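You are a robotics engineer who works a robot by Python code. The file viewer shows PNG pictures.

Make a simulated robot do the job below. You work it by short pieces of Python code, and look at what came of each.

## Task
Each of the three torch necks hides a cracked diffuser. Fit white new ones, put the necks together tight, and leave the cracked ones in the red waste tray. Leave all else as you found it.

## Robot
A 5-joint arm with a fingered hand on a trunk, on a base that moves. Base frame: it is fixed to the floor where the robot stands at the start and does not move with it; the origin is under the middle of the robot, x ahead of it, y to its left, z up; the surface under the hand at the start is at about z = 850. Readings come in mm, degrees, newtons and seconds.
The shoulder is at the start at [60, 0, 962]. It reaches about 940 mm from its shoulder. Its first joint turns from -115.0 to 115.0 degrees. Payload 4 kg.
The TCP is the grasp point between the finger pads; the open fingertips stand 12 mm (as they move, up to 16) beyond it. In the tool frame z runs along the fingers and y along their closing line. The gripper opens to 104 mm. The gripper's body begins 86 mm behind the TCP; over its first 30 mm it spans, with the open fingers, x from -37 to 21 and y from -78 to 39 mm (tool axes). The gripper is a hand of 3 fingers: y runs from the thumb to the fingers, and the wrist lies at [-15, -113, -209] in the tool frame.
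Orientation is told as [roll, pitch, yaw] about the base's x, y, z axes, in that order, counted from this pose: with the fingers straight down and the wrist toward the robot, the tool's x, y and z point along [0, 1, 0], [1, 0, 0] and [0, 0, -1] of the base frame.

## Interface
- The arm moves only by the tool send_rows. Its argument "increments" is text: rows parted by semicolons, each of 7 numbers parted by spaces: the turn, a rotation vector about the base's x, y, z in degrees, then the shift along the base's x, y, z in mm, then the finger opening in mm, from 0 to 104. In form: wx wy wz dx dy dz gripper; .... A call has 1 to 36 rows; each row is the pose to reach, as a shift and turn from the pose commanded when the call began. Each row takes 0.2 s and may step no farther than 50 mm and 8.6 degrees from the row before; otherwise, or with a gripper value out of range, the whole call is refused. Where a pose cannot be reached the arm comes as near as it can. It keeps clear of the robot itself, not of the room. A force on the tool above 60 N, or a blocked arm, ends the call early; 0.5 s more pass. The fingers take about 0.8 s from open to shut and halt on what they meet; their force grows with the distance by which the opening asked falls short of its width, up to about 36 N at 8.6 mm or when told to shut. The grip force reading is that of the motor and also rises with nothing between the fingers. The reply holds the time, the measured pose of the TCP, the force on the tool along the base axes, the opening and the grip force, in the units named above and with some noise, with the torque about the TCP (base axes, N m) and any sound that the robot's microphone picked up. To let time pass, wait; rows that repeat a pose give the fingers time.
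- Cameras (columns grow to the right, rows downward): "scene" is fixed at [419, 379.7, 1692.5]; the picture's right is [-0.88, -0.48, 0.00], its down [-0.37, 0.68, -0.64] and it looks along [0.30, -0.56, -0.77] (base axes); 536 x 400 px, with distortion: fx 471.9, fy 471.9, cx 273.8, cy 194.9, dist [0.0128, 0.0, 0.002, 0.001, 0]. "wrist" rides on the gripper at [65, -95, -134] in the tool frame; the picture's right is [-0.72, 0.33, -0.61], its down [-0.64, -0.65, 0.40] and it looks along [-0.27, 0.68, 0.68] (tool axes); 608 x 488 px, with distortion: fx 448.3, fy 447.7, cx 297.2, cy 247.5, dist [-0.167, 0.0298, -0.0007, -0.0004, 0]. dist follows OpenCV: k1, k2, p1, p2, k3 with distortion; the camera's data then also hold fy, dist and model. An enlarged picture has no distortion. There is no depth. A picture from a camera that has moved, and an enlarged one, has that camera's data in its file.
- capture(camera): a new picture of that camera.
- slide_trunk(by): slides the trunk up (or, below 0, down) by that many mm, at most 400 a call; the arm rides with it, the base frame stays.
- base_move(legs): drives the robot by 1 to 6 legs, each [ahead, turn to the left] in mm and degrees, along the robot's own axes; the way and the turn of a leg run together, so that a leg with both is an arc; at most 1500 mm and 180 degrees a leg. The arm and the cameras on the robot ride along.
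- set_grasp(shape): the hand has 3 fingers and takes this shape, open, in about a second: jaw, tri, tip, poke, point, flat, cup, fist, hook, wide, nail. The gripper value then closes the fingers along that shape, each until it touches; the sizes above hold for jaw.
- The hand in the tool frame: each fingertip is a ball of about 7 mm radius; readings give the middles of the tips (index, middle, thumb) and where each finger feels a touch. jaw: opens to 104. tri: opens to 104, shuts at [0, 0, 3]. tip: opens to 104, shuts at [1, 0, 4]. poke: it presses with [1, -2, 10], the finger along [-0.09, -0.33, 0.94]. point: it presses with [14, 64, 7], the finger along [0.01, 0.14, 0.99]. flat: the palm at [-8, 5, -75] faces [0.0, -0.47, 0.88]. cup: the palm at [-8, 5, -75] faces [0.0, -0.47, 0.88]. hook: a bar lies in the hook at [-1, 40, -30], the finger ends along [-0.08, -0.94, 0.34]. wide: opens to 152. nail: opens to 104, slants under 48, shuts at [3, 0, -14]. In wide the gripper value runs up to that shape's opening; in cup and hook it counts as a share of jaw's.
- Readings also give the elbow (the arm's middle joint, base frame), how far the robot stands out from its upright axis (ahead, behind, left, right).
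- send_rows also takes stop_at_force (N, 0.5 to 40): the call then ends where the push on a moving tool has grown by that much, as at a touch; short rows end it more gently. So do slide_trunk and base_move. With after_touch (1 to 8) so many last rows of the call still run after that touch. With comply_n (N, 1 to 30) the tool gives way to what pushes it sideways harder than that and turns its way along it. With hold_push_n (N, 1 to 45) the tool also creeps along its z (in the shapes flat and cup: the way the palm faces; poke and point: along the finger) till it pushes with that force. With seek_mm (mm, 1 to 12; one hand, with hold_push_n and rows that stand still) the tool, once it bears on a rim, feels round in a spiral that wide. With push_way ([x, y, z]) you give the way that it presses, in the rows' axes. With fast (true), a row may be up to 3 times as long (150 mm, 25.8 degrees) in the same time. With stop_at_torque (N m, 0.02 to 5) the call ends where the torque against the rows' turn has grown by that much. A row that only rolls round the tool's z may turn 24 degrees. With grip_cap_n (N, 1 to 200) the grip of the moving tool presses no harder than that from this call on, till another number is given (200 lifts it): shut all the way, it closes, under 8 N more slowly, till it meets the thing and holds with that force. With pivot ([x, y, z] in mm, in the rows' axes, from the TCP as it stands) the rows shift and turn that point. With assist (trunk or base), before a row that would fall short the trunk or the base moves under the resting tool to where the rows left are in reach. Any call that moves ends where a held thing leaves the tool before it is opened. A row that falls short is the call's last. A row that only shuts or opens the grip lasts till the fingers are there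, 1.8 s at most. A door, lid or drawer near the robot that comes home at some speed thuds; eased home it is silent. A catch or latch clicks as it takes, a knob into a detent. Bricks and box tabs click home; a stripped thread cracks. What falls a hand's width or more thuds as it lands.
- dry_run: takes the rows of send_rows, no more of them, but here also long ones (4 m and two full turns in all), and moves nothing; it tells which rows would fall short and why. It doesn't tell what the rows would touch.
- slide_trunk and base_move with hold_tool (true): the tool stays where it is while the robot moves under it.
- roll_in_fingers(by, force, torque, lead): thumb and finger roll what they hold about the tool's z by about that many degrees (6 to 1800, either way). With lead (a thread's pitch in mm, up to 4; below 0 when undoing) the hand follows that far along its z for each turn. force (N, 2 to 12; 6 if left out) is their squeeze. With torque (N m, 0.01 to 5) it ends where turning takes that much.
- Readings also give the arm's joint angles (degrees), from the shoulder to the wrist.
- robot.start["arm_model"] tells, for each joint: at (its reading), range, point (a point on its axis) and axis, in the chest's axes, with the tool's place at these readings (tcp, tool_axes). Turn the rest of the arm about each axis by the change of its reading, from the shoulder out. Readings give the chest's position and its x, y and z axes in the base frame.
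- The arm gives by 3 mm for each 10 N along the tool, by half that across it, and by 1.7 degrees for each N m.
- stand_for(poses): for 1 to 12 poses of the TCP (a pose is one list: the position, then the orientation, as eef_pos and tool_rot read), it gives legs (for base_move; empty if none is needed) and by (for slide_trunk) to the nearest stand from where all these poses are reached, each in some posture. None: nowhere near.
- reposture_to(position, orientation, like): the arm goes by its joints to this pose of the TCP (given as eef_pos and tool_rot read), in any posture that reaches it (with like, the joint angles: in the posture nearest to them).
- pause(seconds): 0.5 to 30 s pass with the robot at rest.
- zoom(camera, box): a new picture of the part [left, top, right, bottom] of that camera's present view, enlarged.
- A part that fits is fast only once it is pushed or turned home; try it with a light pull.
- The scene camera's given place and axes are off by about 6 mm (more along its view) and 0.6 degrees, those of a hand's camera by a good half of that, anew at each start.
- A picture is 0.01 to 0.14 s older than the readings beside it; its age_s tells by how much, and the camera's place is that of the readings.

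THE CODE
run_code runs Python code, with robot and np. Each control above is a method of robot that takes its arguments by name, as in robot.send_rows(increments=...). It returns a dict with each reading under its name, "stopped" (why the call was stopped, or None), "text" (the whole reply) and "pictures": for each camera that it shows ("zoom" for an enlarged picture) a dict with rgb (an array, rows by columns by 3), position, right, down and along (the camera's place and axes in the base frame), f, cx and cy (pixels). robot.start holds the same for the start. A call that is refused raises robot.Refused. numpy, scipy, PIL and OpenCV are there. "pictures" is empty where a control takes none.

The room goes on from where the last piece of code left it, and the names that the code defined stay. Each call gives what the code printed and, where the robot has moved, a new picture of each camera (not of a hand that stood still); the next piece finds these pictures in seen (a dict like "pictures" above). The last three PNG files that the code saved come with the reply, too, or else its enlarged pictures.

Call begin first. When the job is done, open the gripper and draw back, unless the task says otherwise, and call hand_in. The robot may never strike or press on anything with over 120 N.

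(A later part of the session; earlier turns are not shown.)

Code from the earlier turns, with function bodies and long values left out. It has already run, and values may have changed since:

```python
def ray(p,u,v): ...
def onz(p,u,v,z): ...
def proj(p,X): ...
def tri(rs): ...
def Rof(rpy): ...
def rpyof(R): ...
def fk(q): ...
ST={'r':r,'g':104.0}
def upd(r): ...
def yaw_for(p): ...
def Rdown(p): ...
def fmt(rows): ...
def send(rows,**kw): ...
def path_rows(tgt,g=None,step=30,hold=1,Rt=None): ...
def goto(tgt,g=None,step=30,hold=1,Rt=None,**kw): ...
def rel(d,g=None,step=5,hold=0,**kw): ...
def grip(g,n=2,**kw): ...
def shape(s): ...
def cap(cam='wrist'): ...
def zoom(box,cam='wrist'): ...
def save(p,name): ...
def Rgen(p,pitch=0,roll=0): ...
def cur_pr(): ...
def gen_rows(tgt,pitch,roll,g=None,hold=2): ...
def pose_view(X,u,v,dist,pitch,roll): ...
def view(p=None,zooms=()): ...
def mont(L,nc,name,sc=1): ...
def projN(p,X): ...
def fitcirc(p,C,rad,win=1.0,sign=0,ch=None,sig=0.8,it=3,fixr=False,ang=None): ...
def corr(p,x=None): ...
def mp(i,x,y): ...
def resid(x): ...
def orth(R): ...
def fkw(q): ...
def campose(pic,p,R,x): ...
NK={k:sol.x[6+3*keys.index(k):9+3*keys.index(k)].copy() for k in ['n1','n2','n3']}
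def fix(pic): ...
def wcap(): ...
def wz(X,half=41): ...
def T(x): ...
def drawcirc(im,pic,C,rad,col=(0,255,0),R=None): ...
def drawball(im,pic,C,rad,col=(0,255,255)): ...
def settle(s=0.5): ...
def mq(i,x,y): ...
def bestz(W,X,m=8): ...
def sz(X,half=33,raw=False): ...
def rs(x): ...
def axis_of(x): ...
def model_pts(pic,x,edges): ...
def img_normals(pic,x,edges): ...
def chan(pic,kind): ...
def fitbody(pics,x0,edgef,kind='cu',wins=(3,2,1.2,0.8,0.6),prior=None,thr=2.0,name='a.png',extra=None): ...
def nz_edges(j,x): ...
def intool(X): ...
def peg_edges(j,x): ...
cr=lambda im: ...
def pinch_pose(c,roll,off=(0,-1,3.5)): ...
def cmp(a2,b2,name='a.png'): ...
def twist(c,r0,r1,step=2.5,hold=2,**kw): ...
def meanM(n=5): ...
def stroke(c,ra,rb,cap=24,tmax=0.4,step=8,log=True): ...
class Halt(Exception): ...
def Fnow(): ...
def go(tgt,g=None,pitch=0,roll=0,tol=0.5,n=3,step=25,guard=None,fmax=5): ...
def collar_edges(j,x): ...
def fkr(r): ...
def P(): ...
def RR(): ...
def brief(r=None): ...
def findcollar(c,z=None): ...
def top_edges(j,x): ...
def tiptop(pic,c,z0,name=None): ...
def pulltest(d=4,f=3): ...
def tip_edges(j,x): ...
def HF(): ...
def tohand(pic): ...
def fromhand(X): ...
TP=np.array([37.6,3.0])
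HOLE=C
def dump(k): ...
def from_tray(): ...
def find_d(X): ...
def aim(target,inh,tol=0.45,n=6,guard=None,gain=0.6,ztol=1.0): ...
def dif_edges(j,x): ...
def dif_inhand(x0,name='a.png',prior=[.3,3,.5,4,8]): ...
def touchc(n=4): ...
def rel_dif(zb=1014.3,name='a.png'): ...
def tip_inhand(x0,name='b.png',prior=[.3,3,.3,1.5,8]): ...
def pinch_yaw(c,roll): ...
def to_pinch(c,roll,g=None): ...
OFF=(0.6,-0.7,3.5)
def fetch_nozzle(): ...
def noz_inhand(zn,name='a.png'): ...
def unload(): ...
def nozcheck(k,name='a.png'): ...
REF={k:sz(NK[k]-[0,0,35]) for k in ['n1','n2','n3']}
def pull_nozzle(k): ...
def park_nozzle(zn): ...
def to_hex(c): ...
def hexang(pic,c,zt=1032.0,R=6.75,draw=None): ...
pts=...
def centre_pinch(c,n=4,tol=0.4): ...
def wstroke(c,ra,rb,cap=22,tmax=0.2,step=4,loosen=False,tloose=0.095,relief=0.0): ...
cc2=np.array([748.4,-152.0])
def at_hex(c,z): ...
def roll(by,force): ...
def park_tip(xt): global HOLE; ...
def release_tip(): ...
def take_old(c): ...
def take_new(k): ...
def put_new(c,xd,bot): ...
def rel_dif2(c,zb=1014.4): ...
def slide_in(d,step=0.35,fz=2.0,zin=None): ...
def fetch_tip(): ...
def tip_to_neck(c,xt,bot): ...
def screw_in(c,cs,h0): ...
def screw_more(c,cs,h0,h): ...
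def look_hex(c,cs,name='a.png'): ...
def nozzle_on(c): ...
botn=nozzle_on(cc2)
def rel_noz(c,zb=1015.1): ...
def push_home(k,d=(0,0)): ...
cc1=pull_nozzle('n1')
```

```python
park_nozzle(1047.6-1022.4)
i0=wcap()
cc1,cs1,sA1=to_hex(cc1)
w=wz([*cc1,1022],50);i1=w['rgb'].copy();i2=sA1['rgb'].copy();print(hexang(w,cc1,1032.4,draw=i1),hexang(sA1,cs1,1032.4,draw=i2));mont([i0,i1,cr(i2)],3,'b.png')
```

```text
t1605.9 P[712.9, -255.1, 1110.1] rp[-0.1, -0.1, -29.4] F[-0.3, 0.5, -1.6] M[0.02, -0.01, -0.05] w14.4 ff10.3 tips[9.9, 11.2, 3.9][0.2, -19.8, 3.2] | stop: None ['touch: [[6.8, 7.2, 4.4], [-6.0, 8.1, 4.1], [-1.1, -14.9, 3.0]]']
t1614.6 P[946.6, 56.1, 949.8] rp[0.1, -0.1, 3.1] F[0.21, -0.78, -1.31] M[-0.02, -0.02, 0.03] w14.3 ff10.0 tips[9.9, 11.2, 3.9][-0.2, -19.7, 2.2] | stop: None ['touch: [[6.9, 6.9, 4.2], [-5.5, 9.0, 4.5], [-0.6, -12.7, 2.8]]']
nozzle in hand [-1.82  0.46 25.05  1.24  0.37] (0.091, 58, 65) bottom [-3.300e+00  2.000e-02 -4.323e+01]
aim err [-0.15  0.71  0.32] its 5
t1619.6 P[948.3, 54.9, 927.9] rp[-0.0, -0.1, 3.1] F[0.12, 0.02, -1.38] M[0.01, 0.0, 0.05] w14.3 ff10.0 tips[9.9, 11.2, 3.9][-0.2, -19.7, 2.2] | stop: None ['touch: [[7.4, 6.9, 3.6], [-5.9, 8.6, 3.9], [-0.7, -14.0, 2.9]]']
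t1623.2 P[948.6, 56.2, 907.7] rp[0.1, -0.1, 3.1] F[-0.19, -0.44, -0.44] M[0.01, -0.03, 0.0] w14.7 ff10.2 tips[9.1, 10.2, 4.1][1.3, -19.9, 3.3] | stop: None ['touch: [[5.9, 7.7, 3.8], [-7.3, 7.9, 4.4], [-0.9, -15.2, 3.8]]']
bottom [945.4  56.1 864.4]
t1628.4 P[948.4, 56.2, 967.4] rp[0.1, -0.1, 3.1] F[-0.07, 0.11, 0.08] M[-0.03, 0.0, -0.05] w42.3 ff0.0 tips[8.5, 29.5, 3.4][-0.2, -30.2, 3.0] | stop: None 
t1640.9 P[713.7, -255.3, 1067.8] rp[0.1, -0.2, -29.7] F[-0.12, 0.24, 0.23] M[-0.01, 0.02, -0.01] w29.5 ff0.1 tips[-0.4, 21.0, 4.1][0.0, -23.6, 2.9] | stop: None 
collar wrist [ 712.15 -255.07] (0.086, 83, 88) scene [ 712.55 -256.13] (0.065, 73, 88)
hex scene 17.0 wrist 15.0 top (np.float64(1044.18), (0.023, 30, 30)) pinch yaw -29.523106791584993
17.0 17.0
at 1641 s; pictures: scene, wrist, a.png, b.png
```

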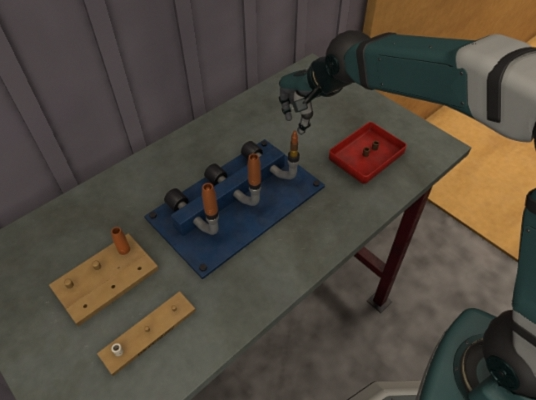

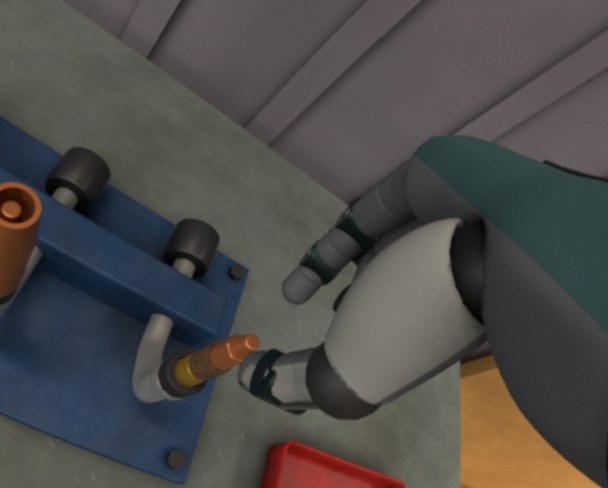

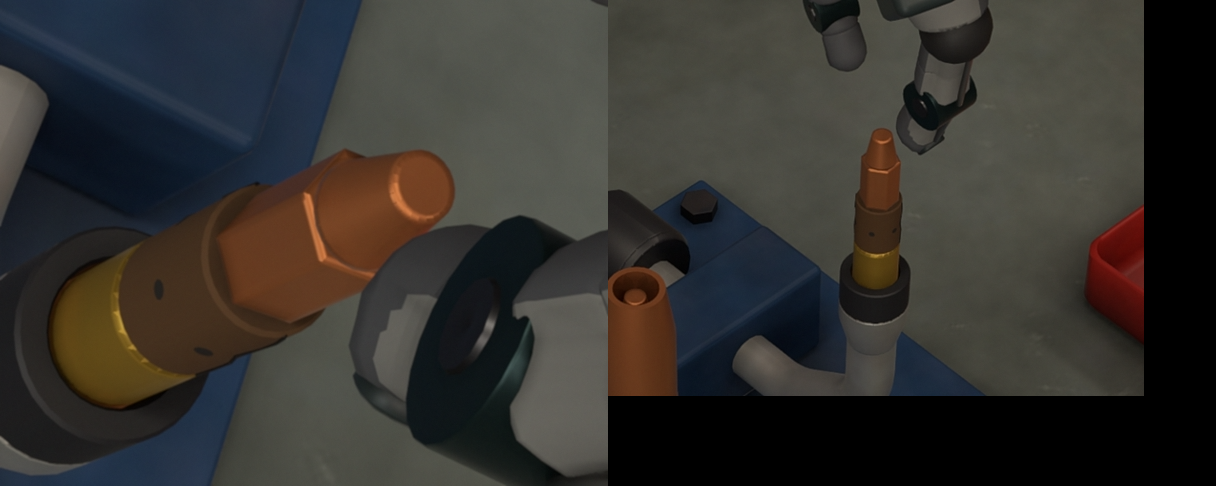

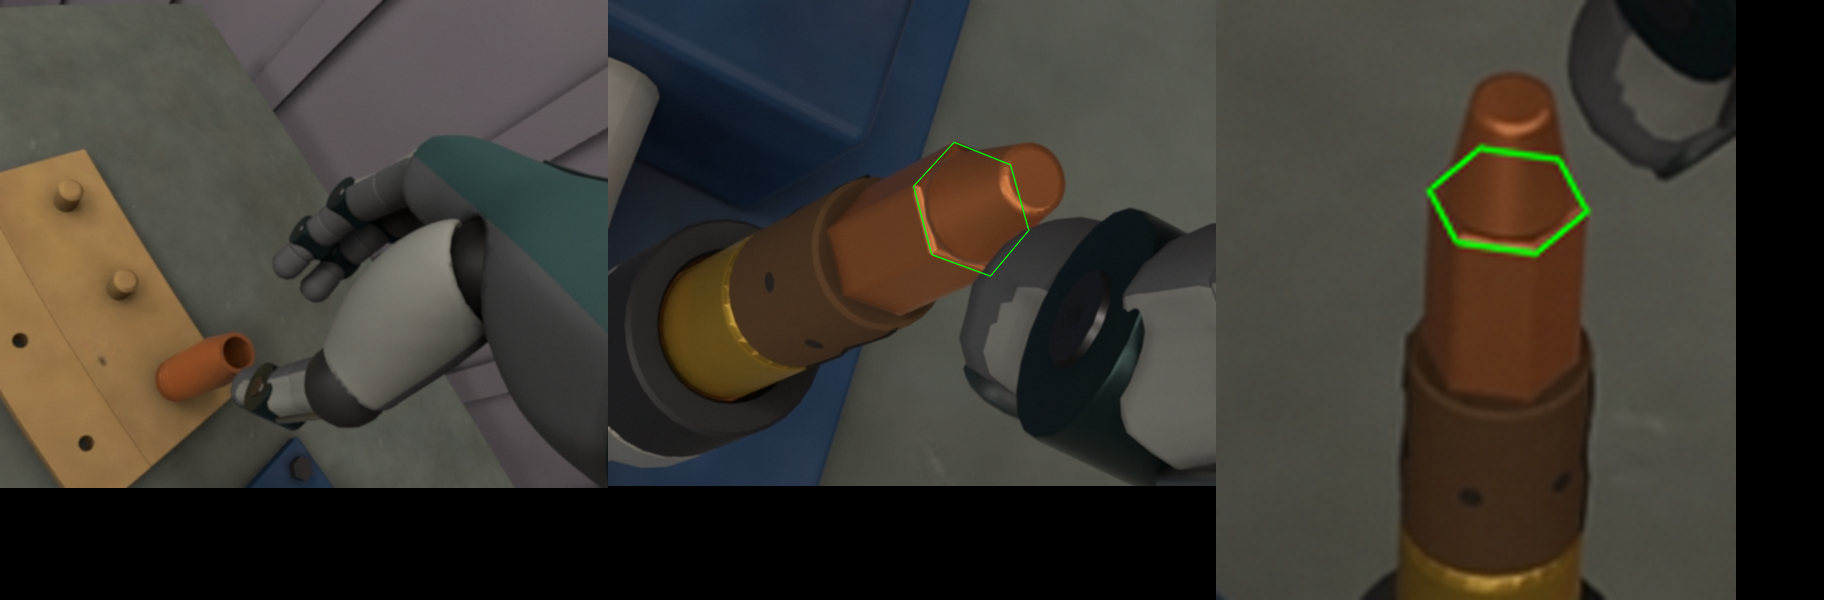

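```python
def wstroke(c,ra,rb,cap=22,tmax=0.2,step=4,loosen=False,tloose=0.095,relief=0.12):
    grip(24,n=2);to_pinch(c,ra);centre_pinch(c);grip(0,n=4,grip_cap_n=cap);settle()
    n=int(np.ceil(abs(rb-ra)/step));rs=np.linspace(ra,rb,n+1);out=[];sg=np.sign(rb-ra);why='end'
    def slipped():
        tp=ST['r']['fingertips'];return tp[0][1]-tp[2][1]<17 or abs(tp[0][0]-tp[2][0])>8
    def rep(tag):
        Fm=np.array(settle()['mean force'])
        if relief and 3<np.linalg.norm(Fm)<8 and not slipped(): send([[0,0,0,*np.clip(Fm*relief,-0.6,0.6),ST['g']]]*2)
        M,Fm=meanM(4);r=ST['r'];tp=r['fingertips']
        print(' roll',tag,'Mz',round(M[2],3),'F',Fm.round(1),'tips',tp[0],tp[2],'touch',r.get('touch'),[l for l in r['text'].split('\n') if 'heard' in l]);return M,Fm,tp
    M,Fm,tp=rep(round(ra));out.append(M[2]*sg)
    for r0,r1 in zip(rs[:-1],rs[1:]):
        r=twist(c,r0,r1,stop_at_force=10)
        if 'heard' in r['text']: print(r['text'])
        if r['stopped']: why='stop';break
        if slipped(): why='slip';break
        M,Fm,tp=rep(round(r1));out.append(M[2]*sg)
        if slipped(): why='slip';break
        if np.linalg.norm(Fm)>8: why='force';break
        if out[-1]>tmax: why='torque';break
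        if loosen and max(out)>0.105 and out[-1]<tloose: why='loose';break
    print(why,'peak',round(max(out),3))
    if why in('stop','slip','force'):
        grip(0,n=2,grip_cap_n=2);brief();rel([0,0,36],step=3,stop_at_force=12);brief();raise Halt('lifted off after '+why)
    grip(14,n=2,grip_cap_n=8);grip(24,n=3);settle()
    if np.linalg.norm(Fnow())>2: brief();raise Halt('not free')
    to_pinch(c,0);return out
cc1=np.array([712.5,-255.3]);cN=np.array([*cc1,1025.3])
for ro in [-10,-56]:
    p,R,pi=pinch_pose(cN,ro,OFF);Wp=p+pts@R.T;print(ro,round(pinch_yaw(cN,ro),1),np.linalg.norm(Wp-NK['n2'],axis=1).round(0))
grip(24,n=2);go([*(cc1+[0.3,-0.9]),1029],guard=4,tol=1)
wstroke(cN,-12,-56,tmax=0.3,loosen=True)
look_hex(cc1,cs1)
```

```text
-10 -20.8 [124. 109. 148. 136. 218. 139. 111.  94.  95.]
-56 16.0 [143.  39. 153.  67. 221. 171. 146.  49. 120.]
pinch off by [-0.23  0.15  0.31] (0.086, 83, 88)
 roll -12 Mz 0.002 F [-1.7 -1.5  0. ] tips [1.4, 9.1, 4.0] [1.4, -10.9, 3.3] touch [[2.0, 6.7, 4.3], None, [1.0, -5.3, 2.5]] []
 roll -16 Mz -0.018 F [-0.6 -1.4 -0.1] tips [1.4, 9.1, 4.0] [1.7, -11.5, 3.1] touch [[2.5, 6.0, 3.8], None, [1.3, -5.7, 3.0]] []
 roll -20 Mz 0.0 F [-0.8 -1.4 -0.1] tips [1.6, 9.1, 3.9] [1.7, -11.5, 3.1] touch [[0.6, 5.6, 4.0], None, [1.8, -5.7, 3.8]] []
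 roll -24 Mz -0.048 F [ 0.5 -0.3  0.2] tips [1.6, 9.1, 3.9] [1.7, -11.5, 3.1] touch [[1.3, 5.3, 2.6], None, [0.6, -6.0, 3.3]] []
 roll -28 Mz -0.078 F [ 0.5  1.7 -0.1] tips [0.9, 10.1, 3.2] [1.4, -9.4, 3.1] touch [[1.4, 6.8, 3.7], None, [0.7, -6.2, 3.1]] []
 roll -32 Mz -0.13 F [0.8 2.8 0. ] tips [0.9, 10.1, 3.2] [1.5, -10.6, 3.3] touch [[0.9, 5.4, 3.9], None, [1.4, -5.7, 3.3]] []
 roll -36 Mz -0.17 F [ 2.6  0.7 -0. ] tips [0.9, 10.1, 3.2] [0.1, -10.0, 3.3] touch [[1.6, 7.3, 3.8], None, [-0.6, -6.1, 3.0]] []
 roll -40 Mz -0.178 F [1.7 2.2 0.1] tips [0.9, 10.1, 3.2] [0.1, -10.0, 3.3] touch [[2.1, 7.5, 4.4], None, [0.0, -5.3, 2.3]] []
 roll -44 Mz -0.165 F [ 0.7  2.3 -0. ] tips [0.9, 10.1, 3.2] [0.1, -10.0, 3.3] touch [[1.6, 6.5, 4.1], None, [-0.3, -6.0, 3.8]] []
 roll -48 Mz -0.155 F [ 0.8  2.1 -0.2] tips [0.9, 10.1, 3.2] [1.2, -10.4, 3.5] touch [[2.6, 6.4, 3.4], None, [0.8, -5.8, 3.8]] []
 roll -52 Mz -0.15 F [1.9 2.7 0.4] tips [0.9, 10.1, 3.2] [0.4, -11.6, 2.6] touch [[2.2, 6.6, 3.9], None, [-0.1, -6.2, 3.6]] []
 roll -56 Mz -0.145 F [2.1 3.  0.1] tips [0.8, 9.2, 3.7] [0.4, -11.6, 2.6] touch [[2.3, 5.8, 3.8], None, [0.4, -6.2, 4.3]] []
end peak 0.178
hex wrist 29.0 scene 32.0
at 1709 s; pictures: scene, wrist, a.png
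```

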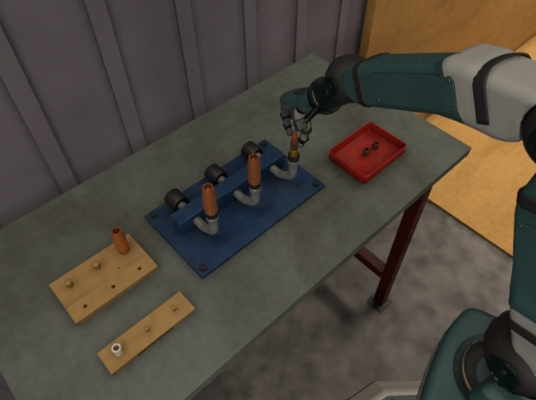

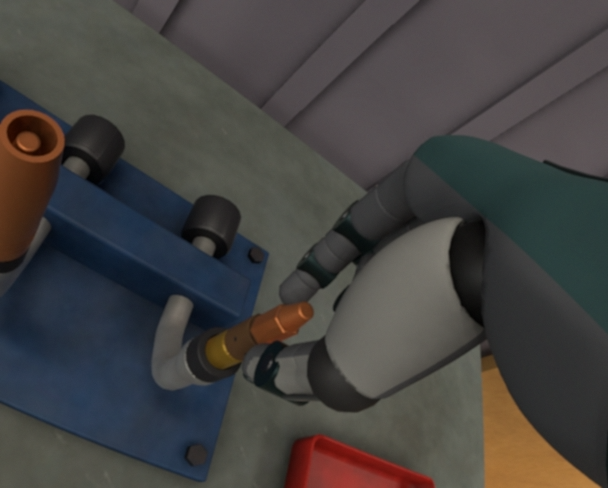

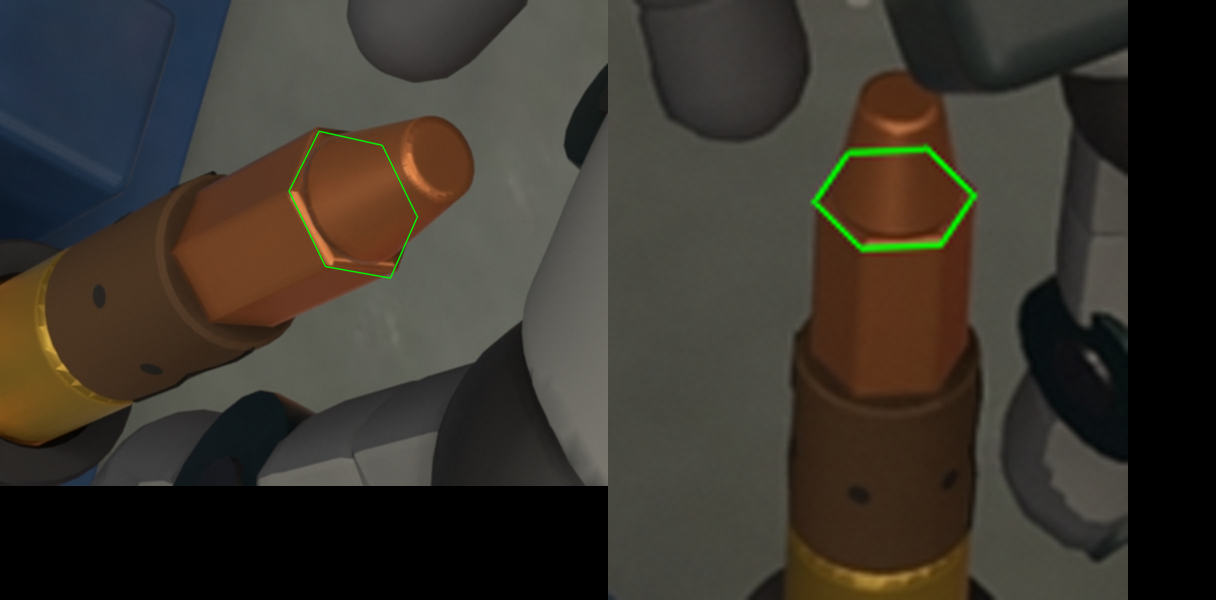

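```python
print([(ro,round(pinch_yaw(cN,ro),1)) for ro in (40,44,48)])
wstroke(cN,46,-2,tmax=0.3,loosen=True,tloose=0.1)
look_hex(cc1,cs1)
```

```text
[(40, np.float64(-62.6)), (44, np.float64(-65.6)), (48, np.float64(-68.4))]
pinch off by [-0.17  0.14 -0.71] (0.143, 42, 64)
 roll 46 Mz 0.018 F [ 0.5  0.8 -0.1] tips [0.7, 9.5, 3.4] [-0.4, -10.8, 2.0] touch [[0.4, 4.7, 2.9], None, [1.4, -7.3, 1.5]] []
 roll 42 Mz 0.0 F [-0.8 -0.3  0. ] tips [0.7, 9.5, 3.4] [0.6, -11.8, 1.9] touch [[0.9, 4.2, 2.8], None, [1.8, -7.5, 2.4]] []
 roll 38 Mz 0.01 F [-2.3  0.6  0. ] tips [0.7, 9.5, 3.4] [0.6, -11.8, 1.9] touch [[1.4, 4.5, 3.1], None, [1.3, -7.7, 2.4]] []
 roll 34 Mz -0.028 F [-0.2 -0.1  0.3] tips [1.4, 9.1, 2.8] [1.0, -11.9, 1.7] touch [[0.6, 4.3, 2.8], None, [1.9, -7.1, 1.9]] []
 roll 30 Mz -0.073 F [ 0.1 -0.7  0.7] tips [1.4, 9.1, 2.8] [0.7, -11.8, 2.0] touch [[0.5, 5.1, 3.6], None, [1.3, -7.3, 1.8]] []
 roll 26 Mz -0.105 F [0.3 0.7 0. ] tips [1.4, 9.1, 2.8] [0.7, -11.8, 2.0] touch [[0.5, 5.0, 3.1], None, [1.3, -6.8, 2.0]] []
 roll 22 Mz -0.138 F [ 2.4 -0.2  0.1] tips [1.4, 9.1, 2.8] [0.7, -11.8, 2.0] touch [[1.0, 4.7, 2.8], None, [1.4, -7.2, 2.2]] []
 roll 18 Mz -0.132 F [ 2.2 -1.1  0.2] tips [1.4, 9.1, 2.8] [0.2, -9.7, 1.7] touch [[1.0, 5.4, 3.0], None, [0.4, -6.9, 2.1]] []
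 roll 14 Mz -0.08 F [ 2.7 -0.9  0. ] tips [1.0, 9.1, 4.4] [-1.0, -11.2, 1.9] touch [[0.8, 5.2, 4.1], None, [-1.2, -6.2, 3.3]] []
loose peak 0.138
hex wrist 50.0 scene 47.0
at 1754 s; pictures: scene, wrist, a.png
```

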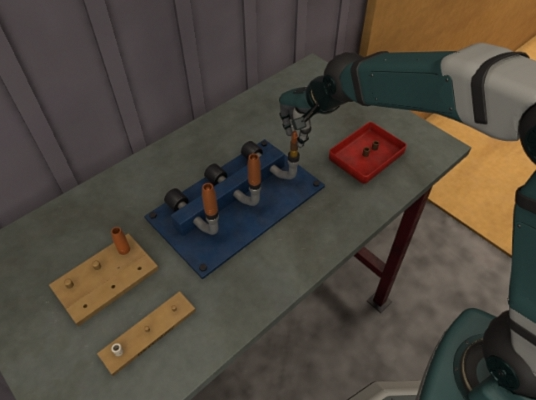

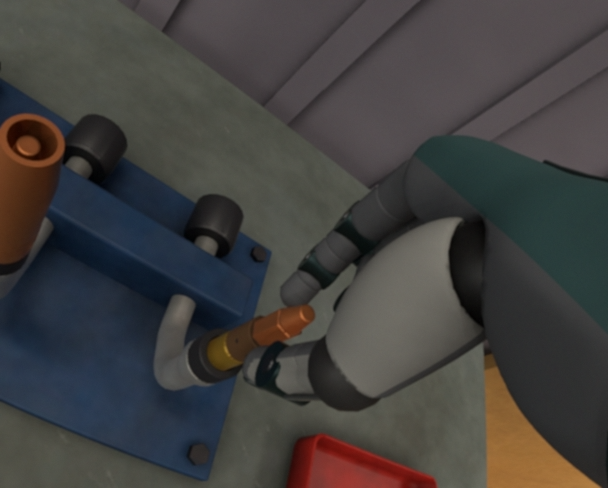

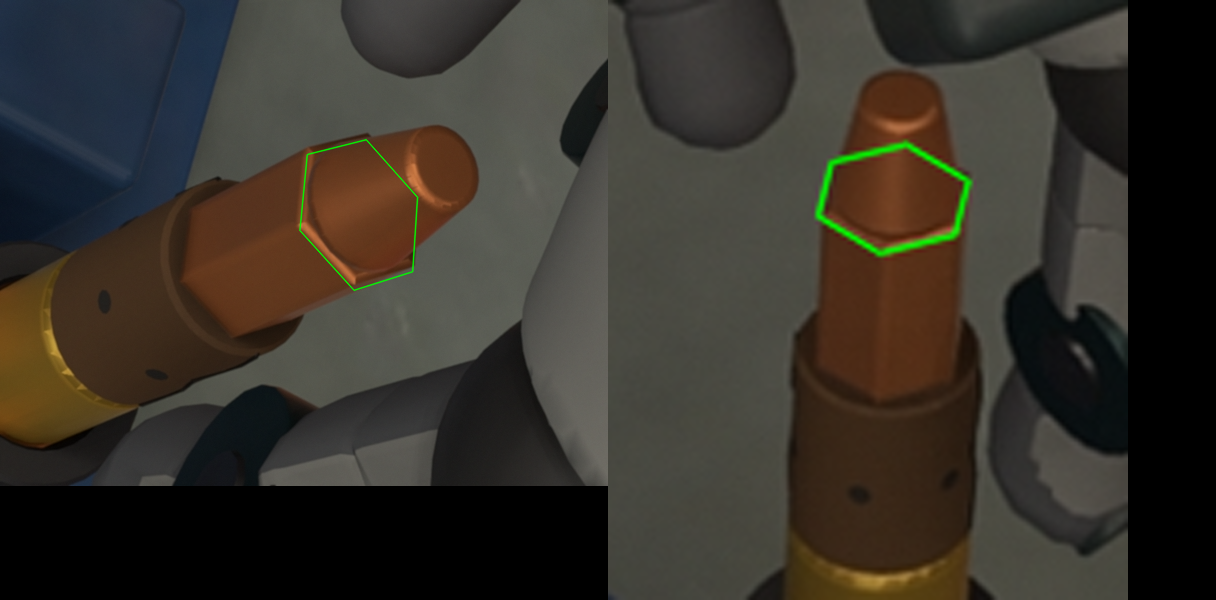

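```python
at_hex(cc1,1025.3);grip(24,n=2,grip_cap_n=14);h0=1044.18
roll(-100,10);s=sz([*cc1,1015]);h,info=tiptop(s,cs1,h0+0.4);print(h,info);ims=[cr(s['rgb'])]
if h>h0+0.2:
    grip(24,n=2,grip_cap_n=8)
    for i in range(5):
        left=(4.1-(h-h0))/1.25*360
        if left<25: break
        at_hex(cc1,1025.3+h-h0+0.5);roll(-min(335,max(left,40)),5)
        s=sz([*cc1,1015]);h,info=tiptop(s,cs1,h+min(1.1,left/288));print('rise',round(h-h0,2),info);ims.append(cr(s['rgb']))
mont(ims,4,'a.png',0.8);print(hexang(s,cs1,1036.4))
```

```text
aim err [-0.5   0.06 -0.01] its 0
t1762.4 P[712.8, -256.0, 1028.0] rp[0.0, 0.3, -29.7] F[1.14, -1.03, -0.08] M[-0.01, 0.0, 0.04] w10.6 ff0.1 tips[6.5, 12.7, 4.3][-5.0, -15.4, 3.1] | stop: it turns too hard, or the strokes slip, at about 0.09 N m ['fingers rolled: -29.0', 'strokes: 2']
1044.35 (0.032, 30, 30)
27.0
at 1763 s; pictures: scene, wrist, a.png
```

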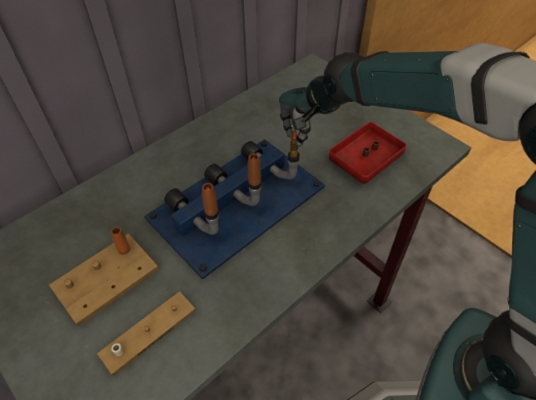

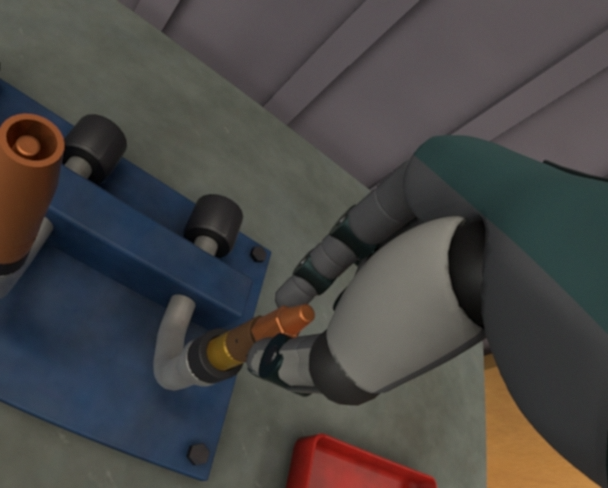

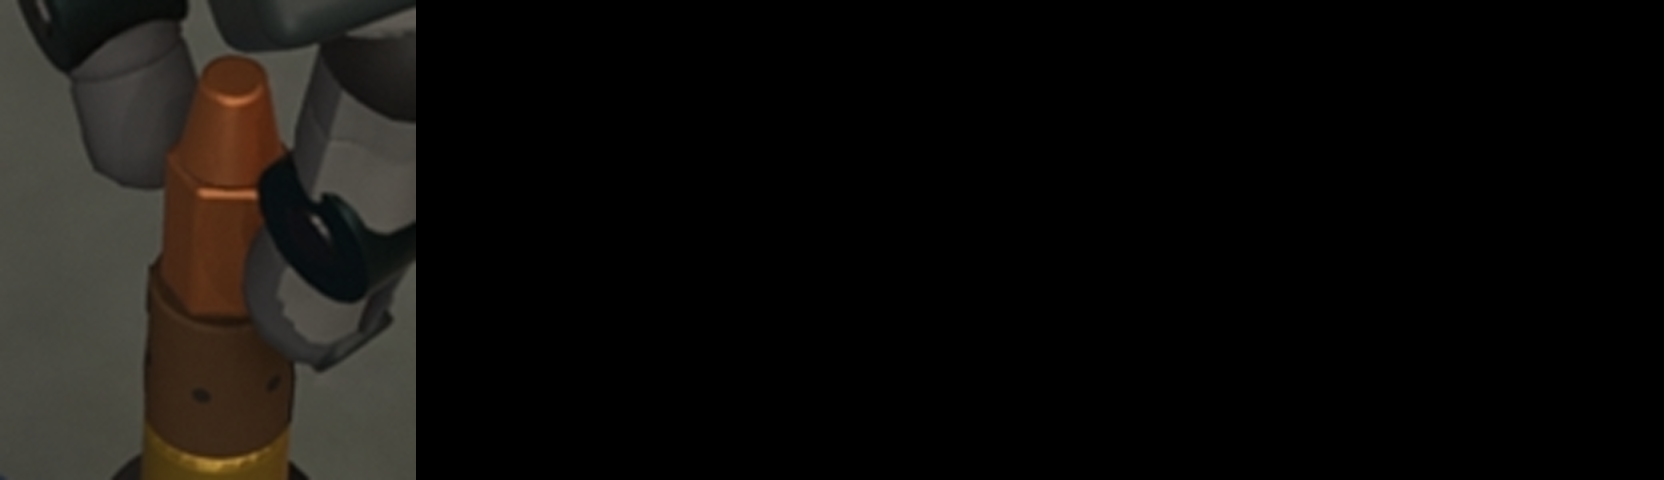

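```python
grip(24,n=3);roll(-100,8);s=sz([*cc1,1015]);h,info=tiptop(s,cs1,h0+0.5);print(h,info);ims=[cr(s['rgb'])]
if h>h0+0.35:
    grip(24,n=2,grip_cap_n=8)
    for i in range(6):
        left=(4.1-(h-h0))/1.25*360
        if left<25: break
        at_hex(cc1,1025.3+h-h0+0.5);roll(-min(335,max(left,40)),5)
        s=sz([*cc1,1015]);h,info=tiptop(s,cs1,h+min(0.9,left/288));print('rise',round(h-h0,2),info);ims.append(cr(s['rgb']))
mont(ims,4,'a.png',0.8);print(hexang(s,cs1,1036.4))
```

```text
t1777.0 P[712.8, -256.0, 1028.0] rp[0.0, 0.3, -29.7] F[0.3, -0.67, 0.22] M[0.01, 0.02, 0.02] w17.5 ff0.0 tips[1.6, 15.1, 3.7][-0.5, -17.1, 3.3] | stop: None ['fingers rolled: -97.0', 'strokes: 5']
1044.69 (0.026, 30, 30)
aim err [-0.23 -0.09  0.25] its 1
t1804.8 P[713.0, -256.1, 1029.6] rp[0.0, 0.2, -29.7] F[0.32, -0.3, 0.01] M[0.03, 0.02, -0.02] w17.2 ff0.1 tips[0.4, 14.9, 4.3][-0.1, -18.4, 2.5] | stop: None ['fingers rolled: -334.0', 'strokes: 11']
rise 1.77 (0.032, 30, 30)
aim err [-0.45  0.03  0.94] its 2
t1832.2 P[713.5, -256.4, 1030.7] rp[0.0, 0.2, -29.7] F[0.6, -0.43, 0.11] M[0.0, -0.01, -0.01] w12.4 ff0.1 tips[1.5, 14.3, 4.5][-0.3, -16.7, 3.0] | stop: None ['fingers rolled: -334.0', 'strokes: 11']
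rise 3.1 (0.039, 30, 30)
aim err [-0.07 -0.11  0.21] its 1
t1856.7 P[712.7, -256.0, 1031.6] rp[-0.1, 0.2, -29.6] F[-0.4, -0.13, -0.01] M[-0.01, 0.0, 0.01] w15.8 ff0.1 tips[0.3, 15.9, 4.7][-0.1, -16.1, 2.5] | stop: None ['fingers rolled: -287.0', 'strokes: 10']
rise 4.33 (0.028, 30, 30)
45.0
at 1857 s; pictures: scene, wrist, a.png
```

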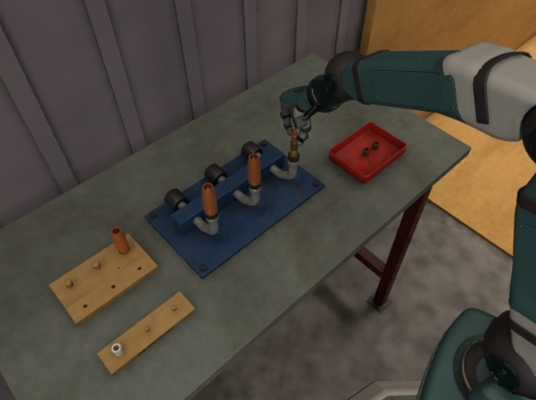

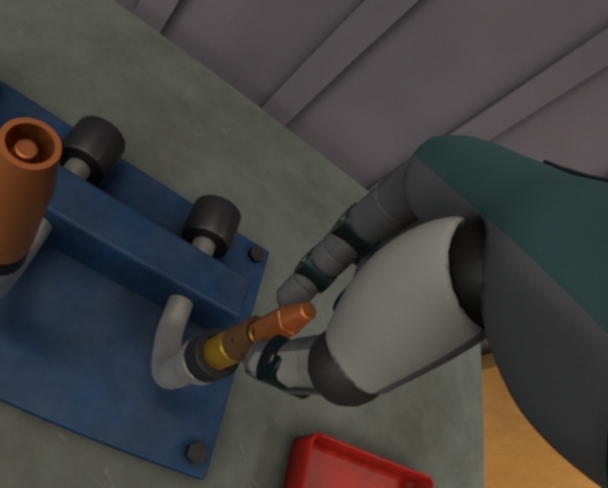

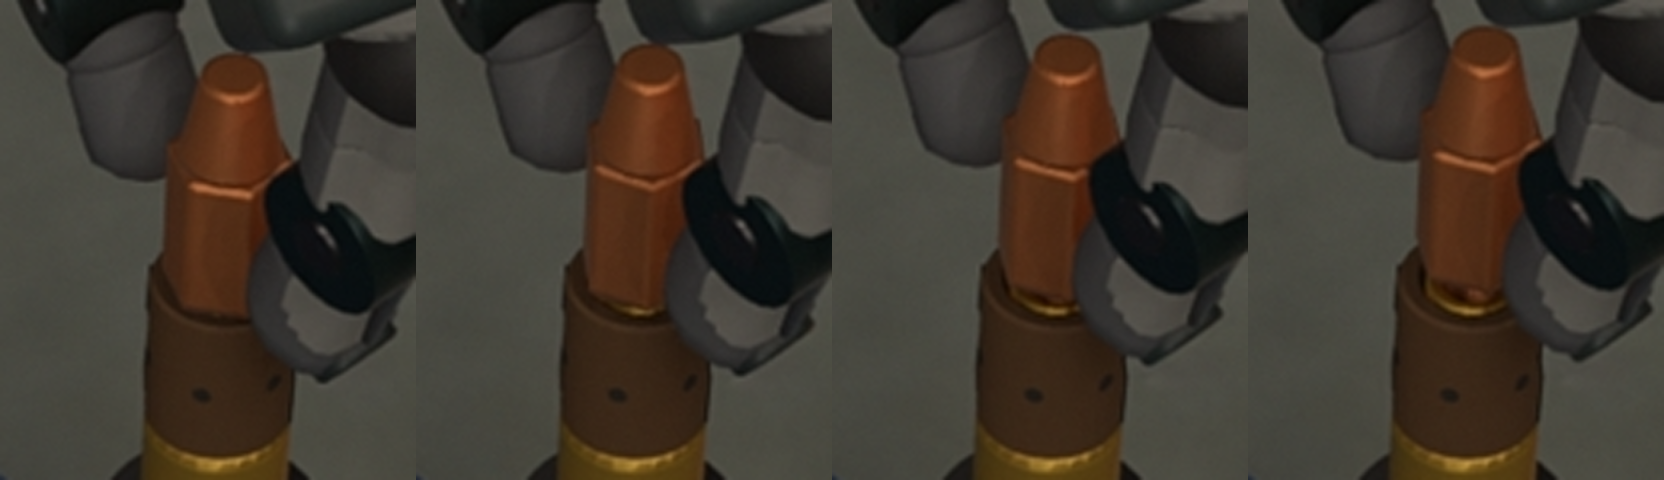

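```python
grip(22,n=2)
at_hex(cc1,1030);zt=1044.5+4.1-P()[2]
ok,dz=pulltest();print(ok,dz);brief()
if ok:
    r=rel([0,0,8],step=1,stop_at_force=3);brief()
    if not r['stopped']:
        rel([0,0,14],step=2,stop_at_force=3);settle();brief();tc=touchc();print(tc)
        xt,bot=tip_inhand([-0.8,0.8,zt+1,0,0],name='c.png')
        if ST['r']['finger_force']>4 and abs(xt[4])<4: zb,xt,bot=park_tip(xt)
```

```text
aim err [ 0.1  -0.2   0.92] its 0
True 5.3
t1862.0 P[712.4, -255.9, 1036.9] rp[-0.1, 0.2, -29.6] F[0.01, -0.08, -0.09] M[-0.01, -0.02, -0.02] w8.5 ff5.8 tips[1.3, 10.4, 3.0][-0.2, -11.4, 3.8] | stop: None ['touch: [[0.5, 5.4, 4.4], -, [1.5, -7.2, 2.7]]']
t1863.9 P[712.4, -255.9, 1043.8] rp[-0.1, 0.3, -29.6] F[0.0, 0.2, -1.4] M[-0.01, 0.02, 0.02] w8.5 ff5.6 tips[1.3, 10.4, 3.0][-0.2, -11.4, 3.8] | stop: None ['touch: [[1.4, 5.5, 4.5], -, [1.1, -7.2, 3.2]]']
t1866.3 P[712.4, -256.9, 1057.6] rp[-0.1, 0.2, -29.7] F[-0.3, 0.42, -0.18] M[-0.02, -0.02, 0.0] w8.5 ff5.9 tips[1.3, 10.4, 3.0][-0.2, -11.4, 3.8] | stop: None ['touch: [[1.1, 4.6, 3.8], -, [1.3, -6.6, 3.5]]']
[ 0.45   -0.6625  3.2625]
tip in hand [-0.78  1.72 17.26  0.25  0.66] (0.045, 42, 45) bottom [ -0.94   1.29 -20.33]
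t1879.2 P[910.0, 129.9, 907.5] rp[0.1, -0.3, 9.4] F[0.37, -0.04, -0.27] M[0.02, -0.04, 0.02] w7.9 ff5.9 tips[1.3, 10.4, 3.0][0.5, -12.0, 2.8] | stop: None ['touch: [[-0.3, 5.0, 4.2], -, [1.4, -5.7, 3.5]]']
tip in hand [-0.84  1.63 17.31 -0.15  0.6 ] (0.072, 42, 45) bottom [ -0.74   1.23 -20.29]
hole [907.47 132.28 865.  ] 3.86938984988206 0.02797615864589753 90
aim err [0.04 0.35 0.96] its 3
t1882.1 P[908.4, 130.8, 886.8] rp[0.1, 0.2, 9.5] F[-0.51, -0.08, -0.25] M[-0.01, -0.01, -0.01] w8.6 ff6.5 tips[0.8, 10.8, 4.1][0.2, -10.8, 2.3] | stop: None ['touch: [[-0.2, 5.6, 4.2], -, [0.7, -6.2, 2.9]]']
t1884.2 P[908.3, 130.7, 885.0] rp[0.1, 0.1, 9.5] F[0.54, 0.04, 0.77] M[-0.02, 0.01, 0.04] w9.8 ff6.5 tips[2.1, 9.9, 4.0][0.3, -12.4, 2.1] | stop: None ['touch: [[1.5, 6.8, 3.7], -, [0.4, -6.2, 3.1]]']
stem end [907.3 131.8 864.7]
at 1884 s; pictures: scene, wrist, c.png, b.png, a.png
```

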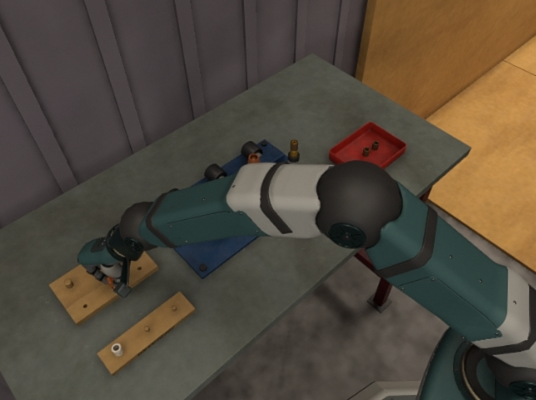

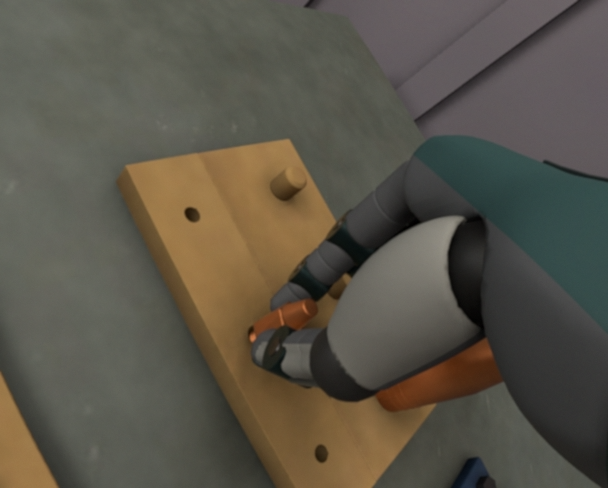

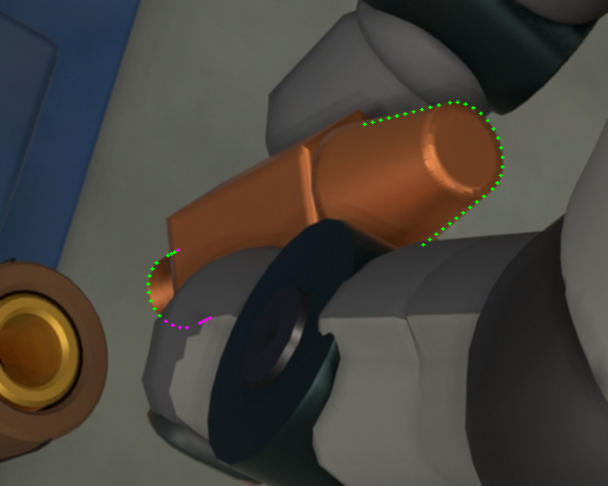

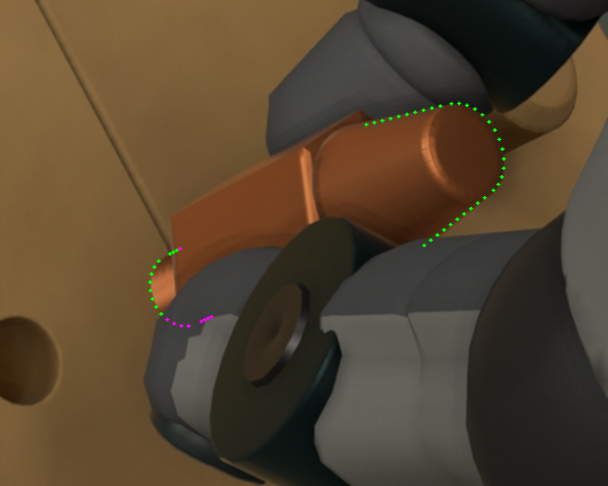

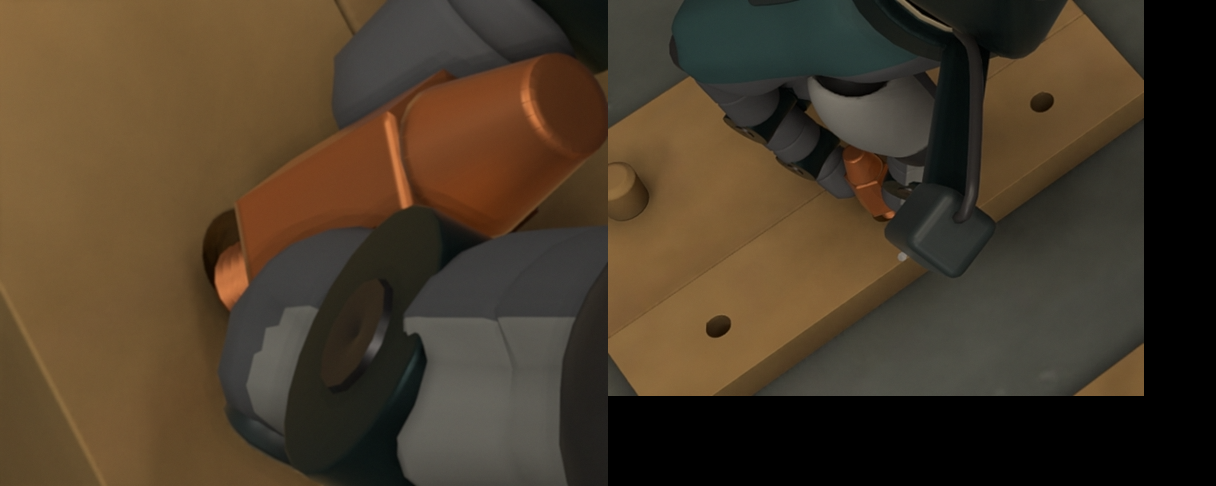

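```python
rel([0,0,20],step=2,hold=2);settle();brief();tc=touchc();print(tc)
x,info=fitbody([tohand(wz(T([0,0,5]),45))],[0,1.6,17.3,3,0],tip_edges,kind='red',prior=[2,3,.3,8,8],wins=(3,2,1.5,1,0.6),name='b.png');bot=x[:3]-TP[0]*axis_of(x);print(x.round(2),info,bot.round(2));xt=x
z=wz(HOLE,41);C,rad,e,n=fitcirc(z,HOLE,3.85,win=2.5,sign=1,it=5);print('hole',C.round(2),rad,e,n)
```

```text
t1887.2 P[908.6, 130.8, 903.1] rp[0.1, 0.2, 9.5] F[-0.32, -0.11, -0.23] M[0.01, -0.03, 0.04] w5.6 ff5.6 tips[0.7, 10.1, 4.9][1.0, -12.3, 3.0] | stop: None ['touch: [[1.2, 5.5, 3.9], -, [1.1, -6.0, 3.7]]']
[ 0.425  -0.3125  3.4   ]
[-0.46  1.9  17.38  2.04  1.18] (0.048, 42, 45) [ -1.79   1.12 -20.19]
hole [907.32 133.   865.  ] 3.8602639714624987 0.02833263779311479 90
at 1889 s; pictures: scene, wrist, b.png
```

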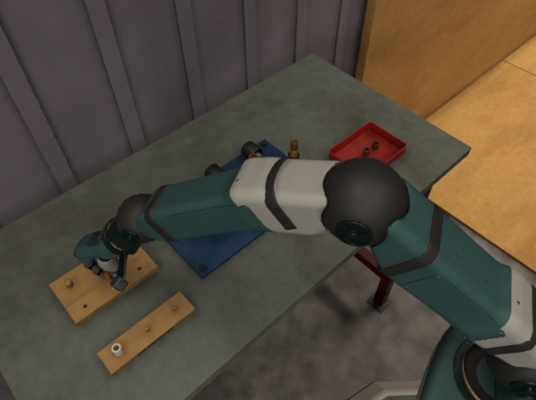

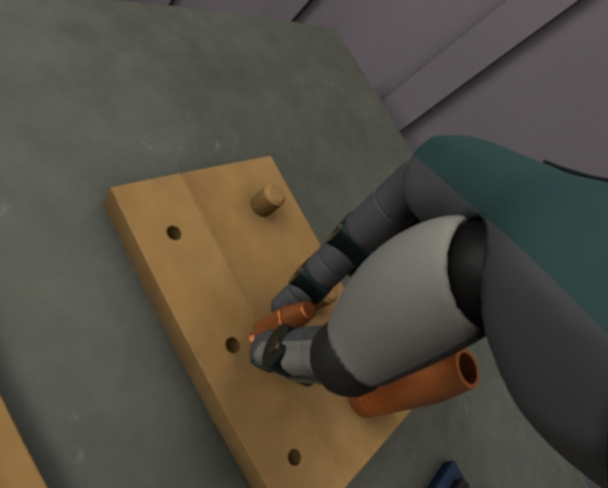

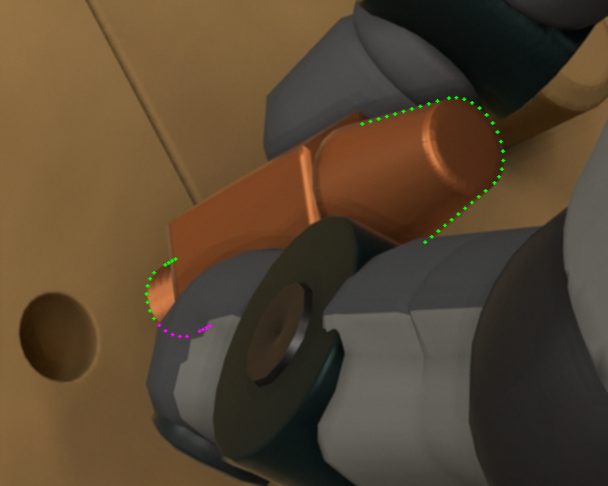

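```python
HOLE=C
aim(HOLE+[0,0,3],bot,tol=0.35);brief()
a=wz(HOLE,41);im=a['rgb'].copy();drawcirc(im,a,HOLE,3.9);drawcirc(im,a,fromhand(bot),3,(0,255,255))
rel([0,0,-13],step=1,stop_at_force=2.5);settle();brief();print('stem end',fromhand(bot).round(1))
mont([im,wz(HOLE+[0,0,8],41),sz(HOLE+[0,0,10])],3,'a.png')
```

```text
aim err [ 0.21 -0.06 -0.28] its 2
t1891.1 P[909.1, 132.2, 888.5] rp[0.1, 0.2, 9.6] F[0.0, -0.3, -0.16] M[0.02, 0.02, -0.03] w5.6 ff6.3 tips[0.7, 10.1, 4.9][-0.4, -11.3, 3.6] | stop: None ['touch: [[-0.4, 6.1, 3.5], -, [-0.6, -5.2, 3.0]]']
t1894.4 P[909.0, 132.1, 877.2] rp[0.1, 0.1, 9.6] F[-0.48, 0.03, 1.96] M[-0.02, 0.0, 0.0] w5.6 ff6.0 tips[0.7, 10.1, 4.9][-0.4, -11.3, 3.6] | stop: None ['touch: [[0.0, 5.7, 4.1], -, [0.0, -6.1, 2.5]]']
stem end [907.1 133.  857. ]
at 1894 s; pictures: scene, wrist, a.png
```

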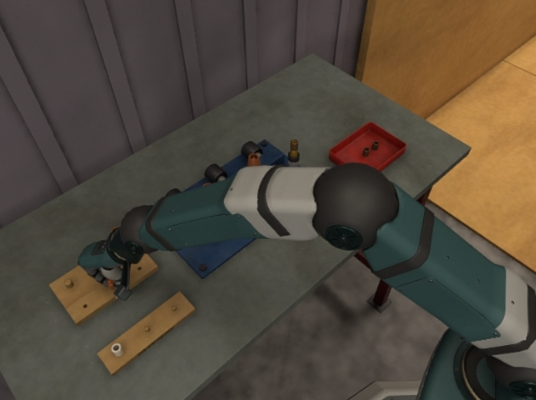

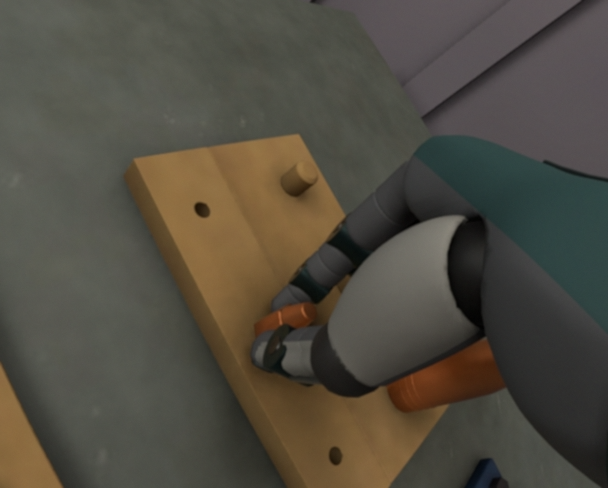

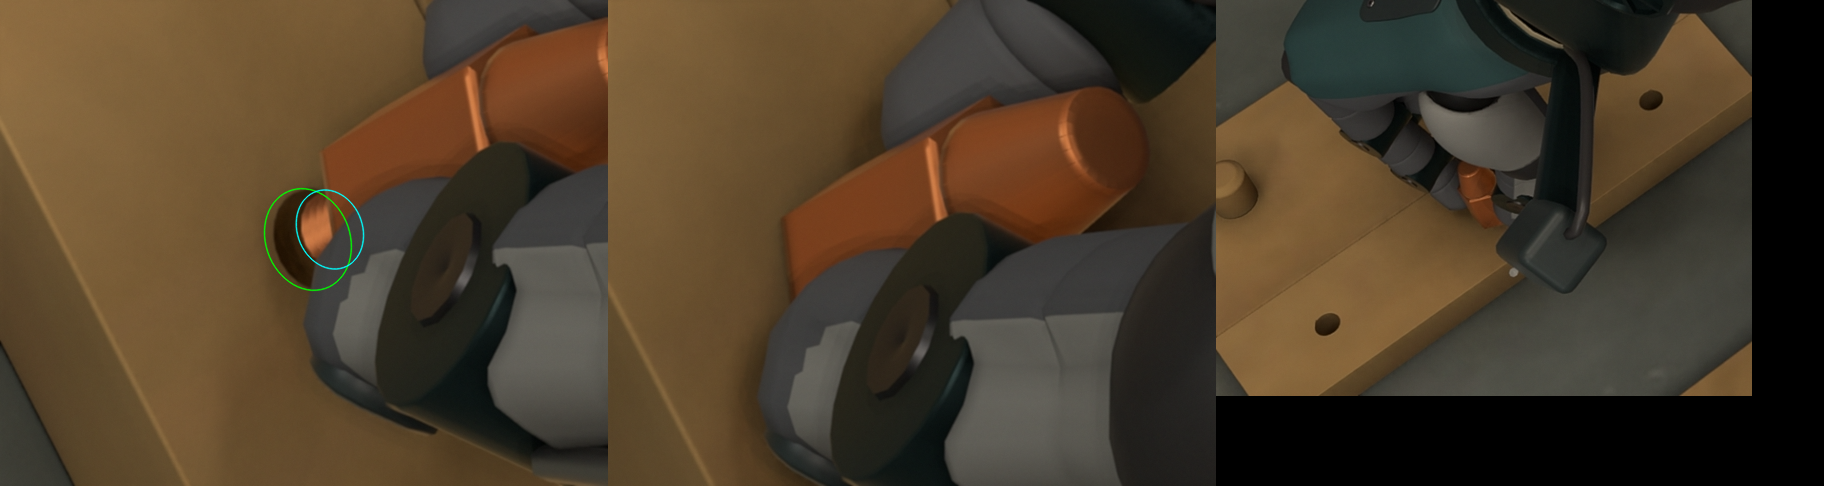

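```python
def take_old(c):
    go([900,125,1000],n=0);go([840,20,1100],n=0);grip(30,n=2);go([c[0]+1,c[1],1100],n=0);go([c[0]+1,c[1]-0.5,1045],tol=1);settle()
    cc,info=findcollar(c);print(cc,info)
    aim([*cc,1007],[-0.7,0.1,-3.5],guard=4,tol=0.6);brief()
    grip(0,n=4,grip_cap_n=6);settle();brief()
    r=rel([0,0,30],step=2,stop_at_force=4);settle();brief()
    if r['stopped']: raise Halt('old diffuser stuck')
    return wz(T([0,0,20]),60)
i1=release_tip();i2=take_old(cc1);mont([i1,i2],2,'b.png')
t=ST['r'].get('touch')
if t and t[0] and t[2]: dump(32)
```

```text
t1899.1 P[910.2, 133.6, 910.2] rp[0.1, 0.1, 9.7] F[0.03, -0.05, -0.32] M[-0.02, 0.01, 0.0] w23.9 ff0.0 tips[0.1, 19.6, 4.0][0.3, -21.0, 3.1] | stop: None 
[ 712.52322816 -254.69924199] (0.085, 79, 88)
aim err [-0.18  0.05 -0.82] its 1
t1911.3 P[713.3, -255.2, 1011.3] rp[-0.1, 0.2, -29.5] F[-0.19, 0.25, -0.11] M[-0.03, 0.03, 0.0] w26.7 ff0.1 tips[-0.1, 21.7, 3.8][-0.2, -23.0, 3.3] | stop: None 
t1913.6 P[713.3, -255.3, 1011.3] rp[-0.1, 0.2, -29.5] F[0.36, -0.55, 0.05] M[0.01, 0.01, 0.01] w8.8 ff5.8 tips[2.9, 11.1, 3.5][-0.1, -14.6, 3.0] | stop: None ['touch: [[1.3, 5.9, 3.3], -, [-0.4, -7.8, 3.3]]']
t1917.5 P[713.6, -255.4, 1040.5] rp[-0.1, 0.2, -29.5] F[-0.32, 0.08, 0.51] M[0.0, 0.02, 0.03] w10.0 ff5.7 tips[1.3, 11.2, 3.9][1.2, -13.9, 3.4] | stop: None ['touch: [[0.8, 7.5, 3.3], -, [0.8, -8.0, 3.5]]']
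t1924.8 P[612.7, -421.5, 905.7] rp[0.1, -0.1, -49.6] F[0.11, 0.49, -0.11] M[-0.02, 0.04, 0.01] w8.9 ff6.0 tips[1.3, 11.2, 3.9][0.4, -13.8, 2.8] | stop: None ['touch: [[0.9, 7.3, 3.5], -, [0.2, -7.5, 3.0]]']
t1928.1 P[612.1, -420.9, 869.1] rp[0.1, -0.0, -49.6] F[0.3, -0.1, 1.7] M[-0.03, -0.01, 0.01] w8.0 ff5.4 tips[0.0, 11.8, 4.4][0.6, -12.9, 3.1] | stop: stopped in row 14: the force on the tool changed by as much as was ask ['touch: [[0.5, 6.5, 5.8], -, [0.4, -8.2, 2.7]]']
t1932.8 P[611.8, -420.5, 919.7] rp[0.1, -0.1, -49.6] F[0.05, 0.09, 0.01] M[-0.02, 0.0, 0.01] w29.9 ff0.2 tips[0.7, 22.1, 3.9][1.1, -23.3, 3.3] | stop: None
at 1933 s; pictures: scene, wrist, b.png, a.png
```

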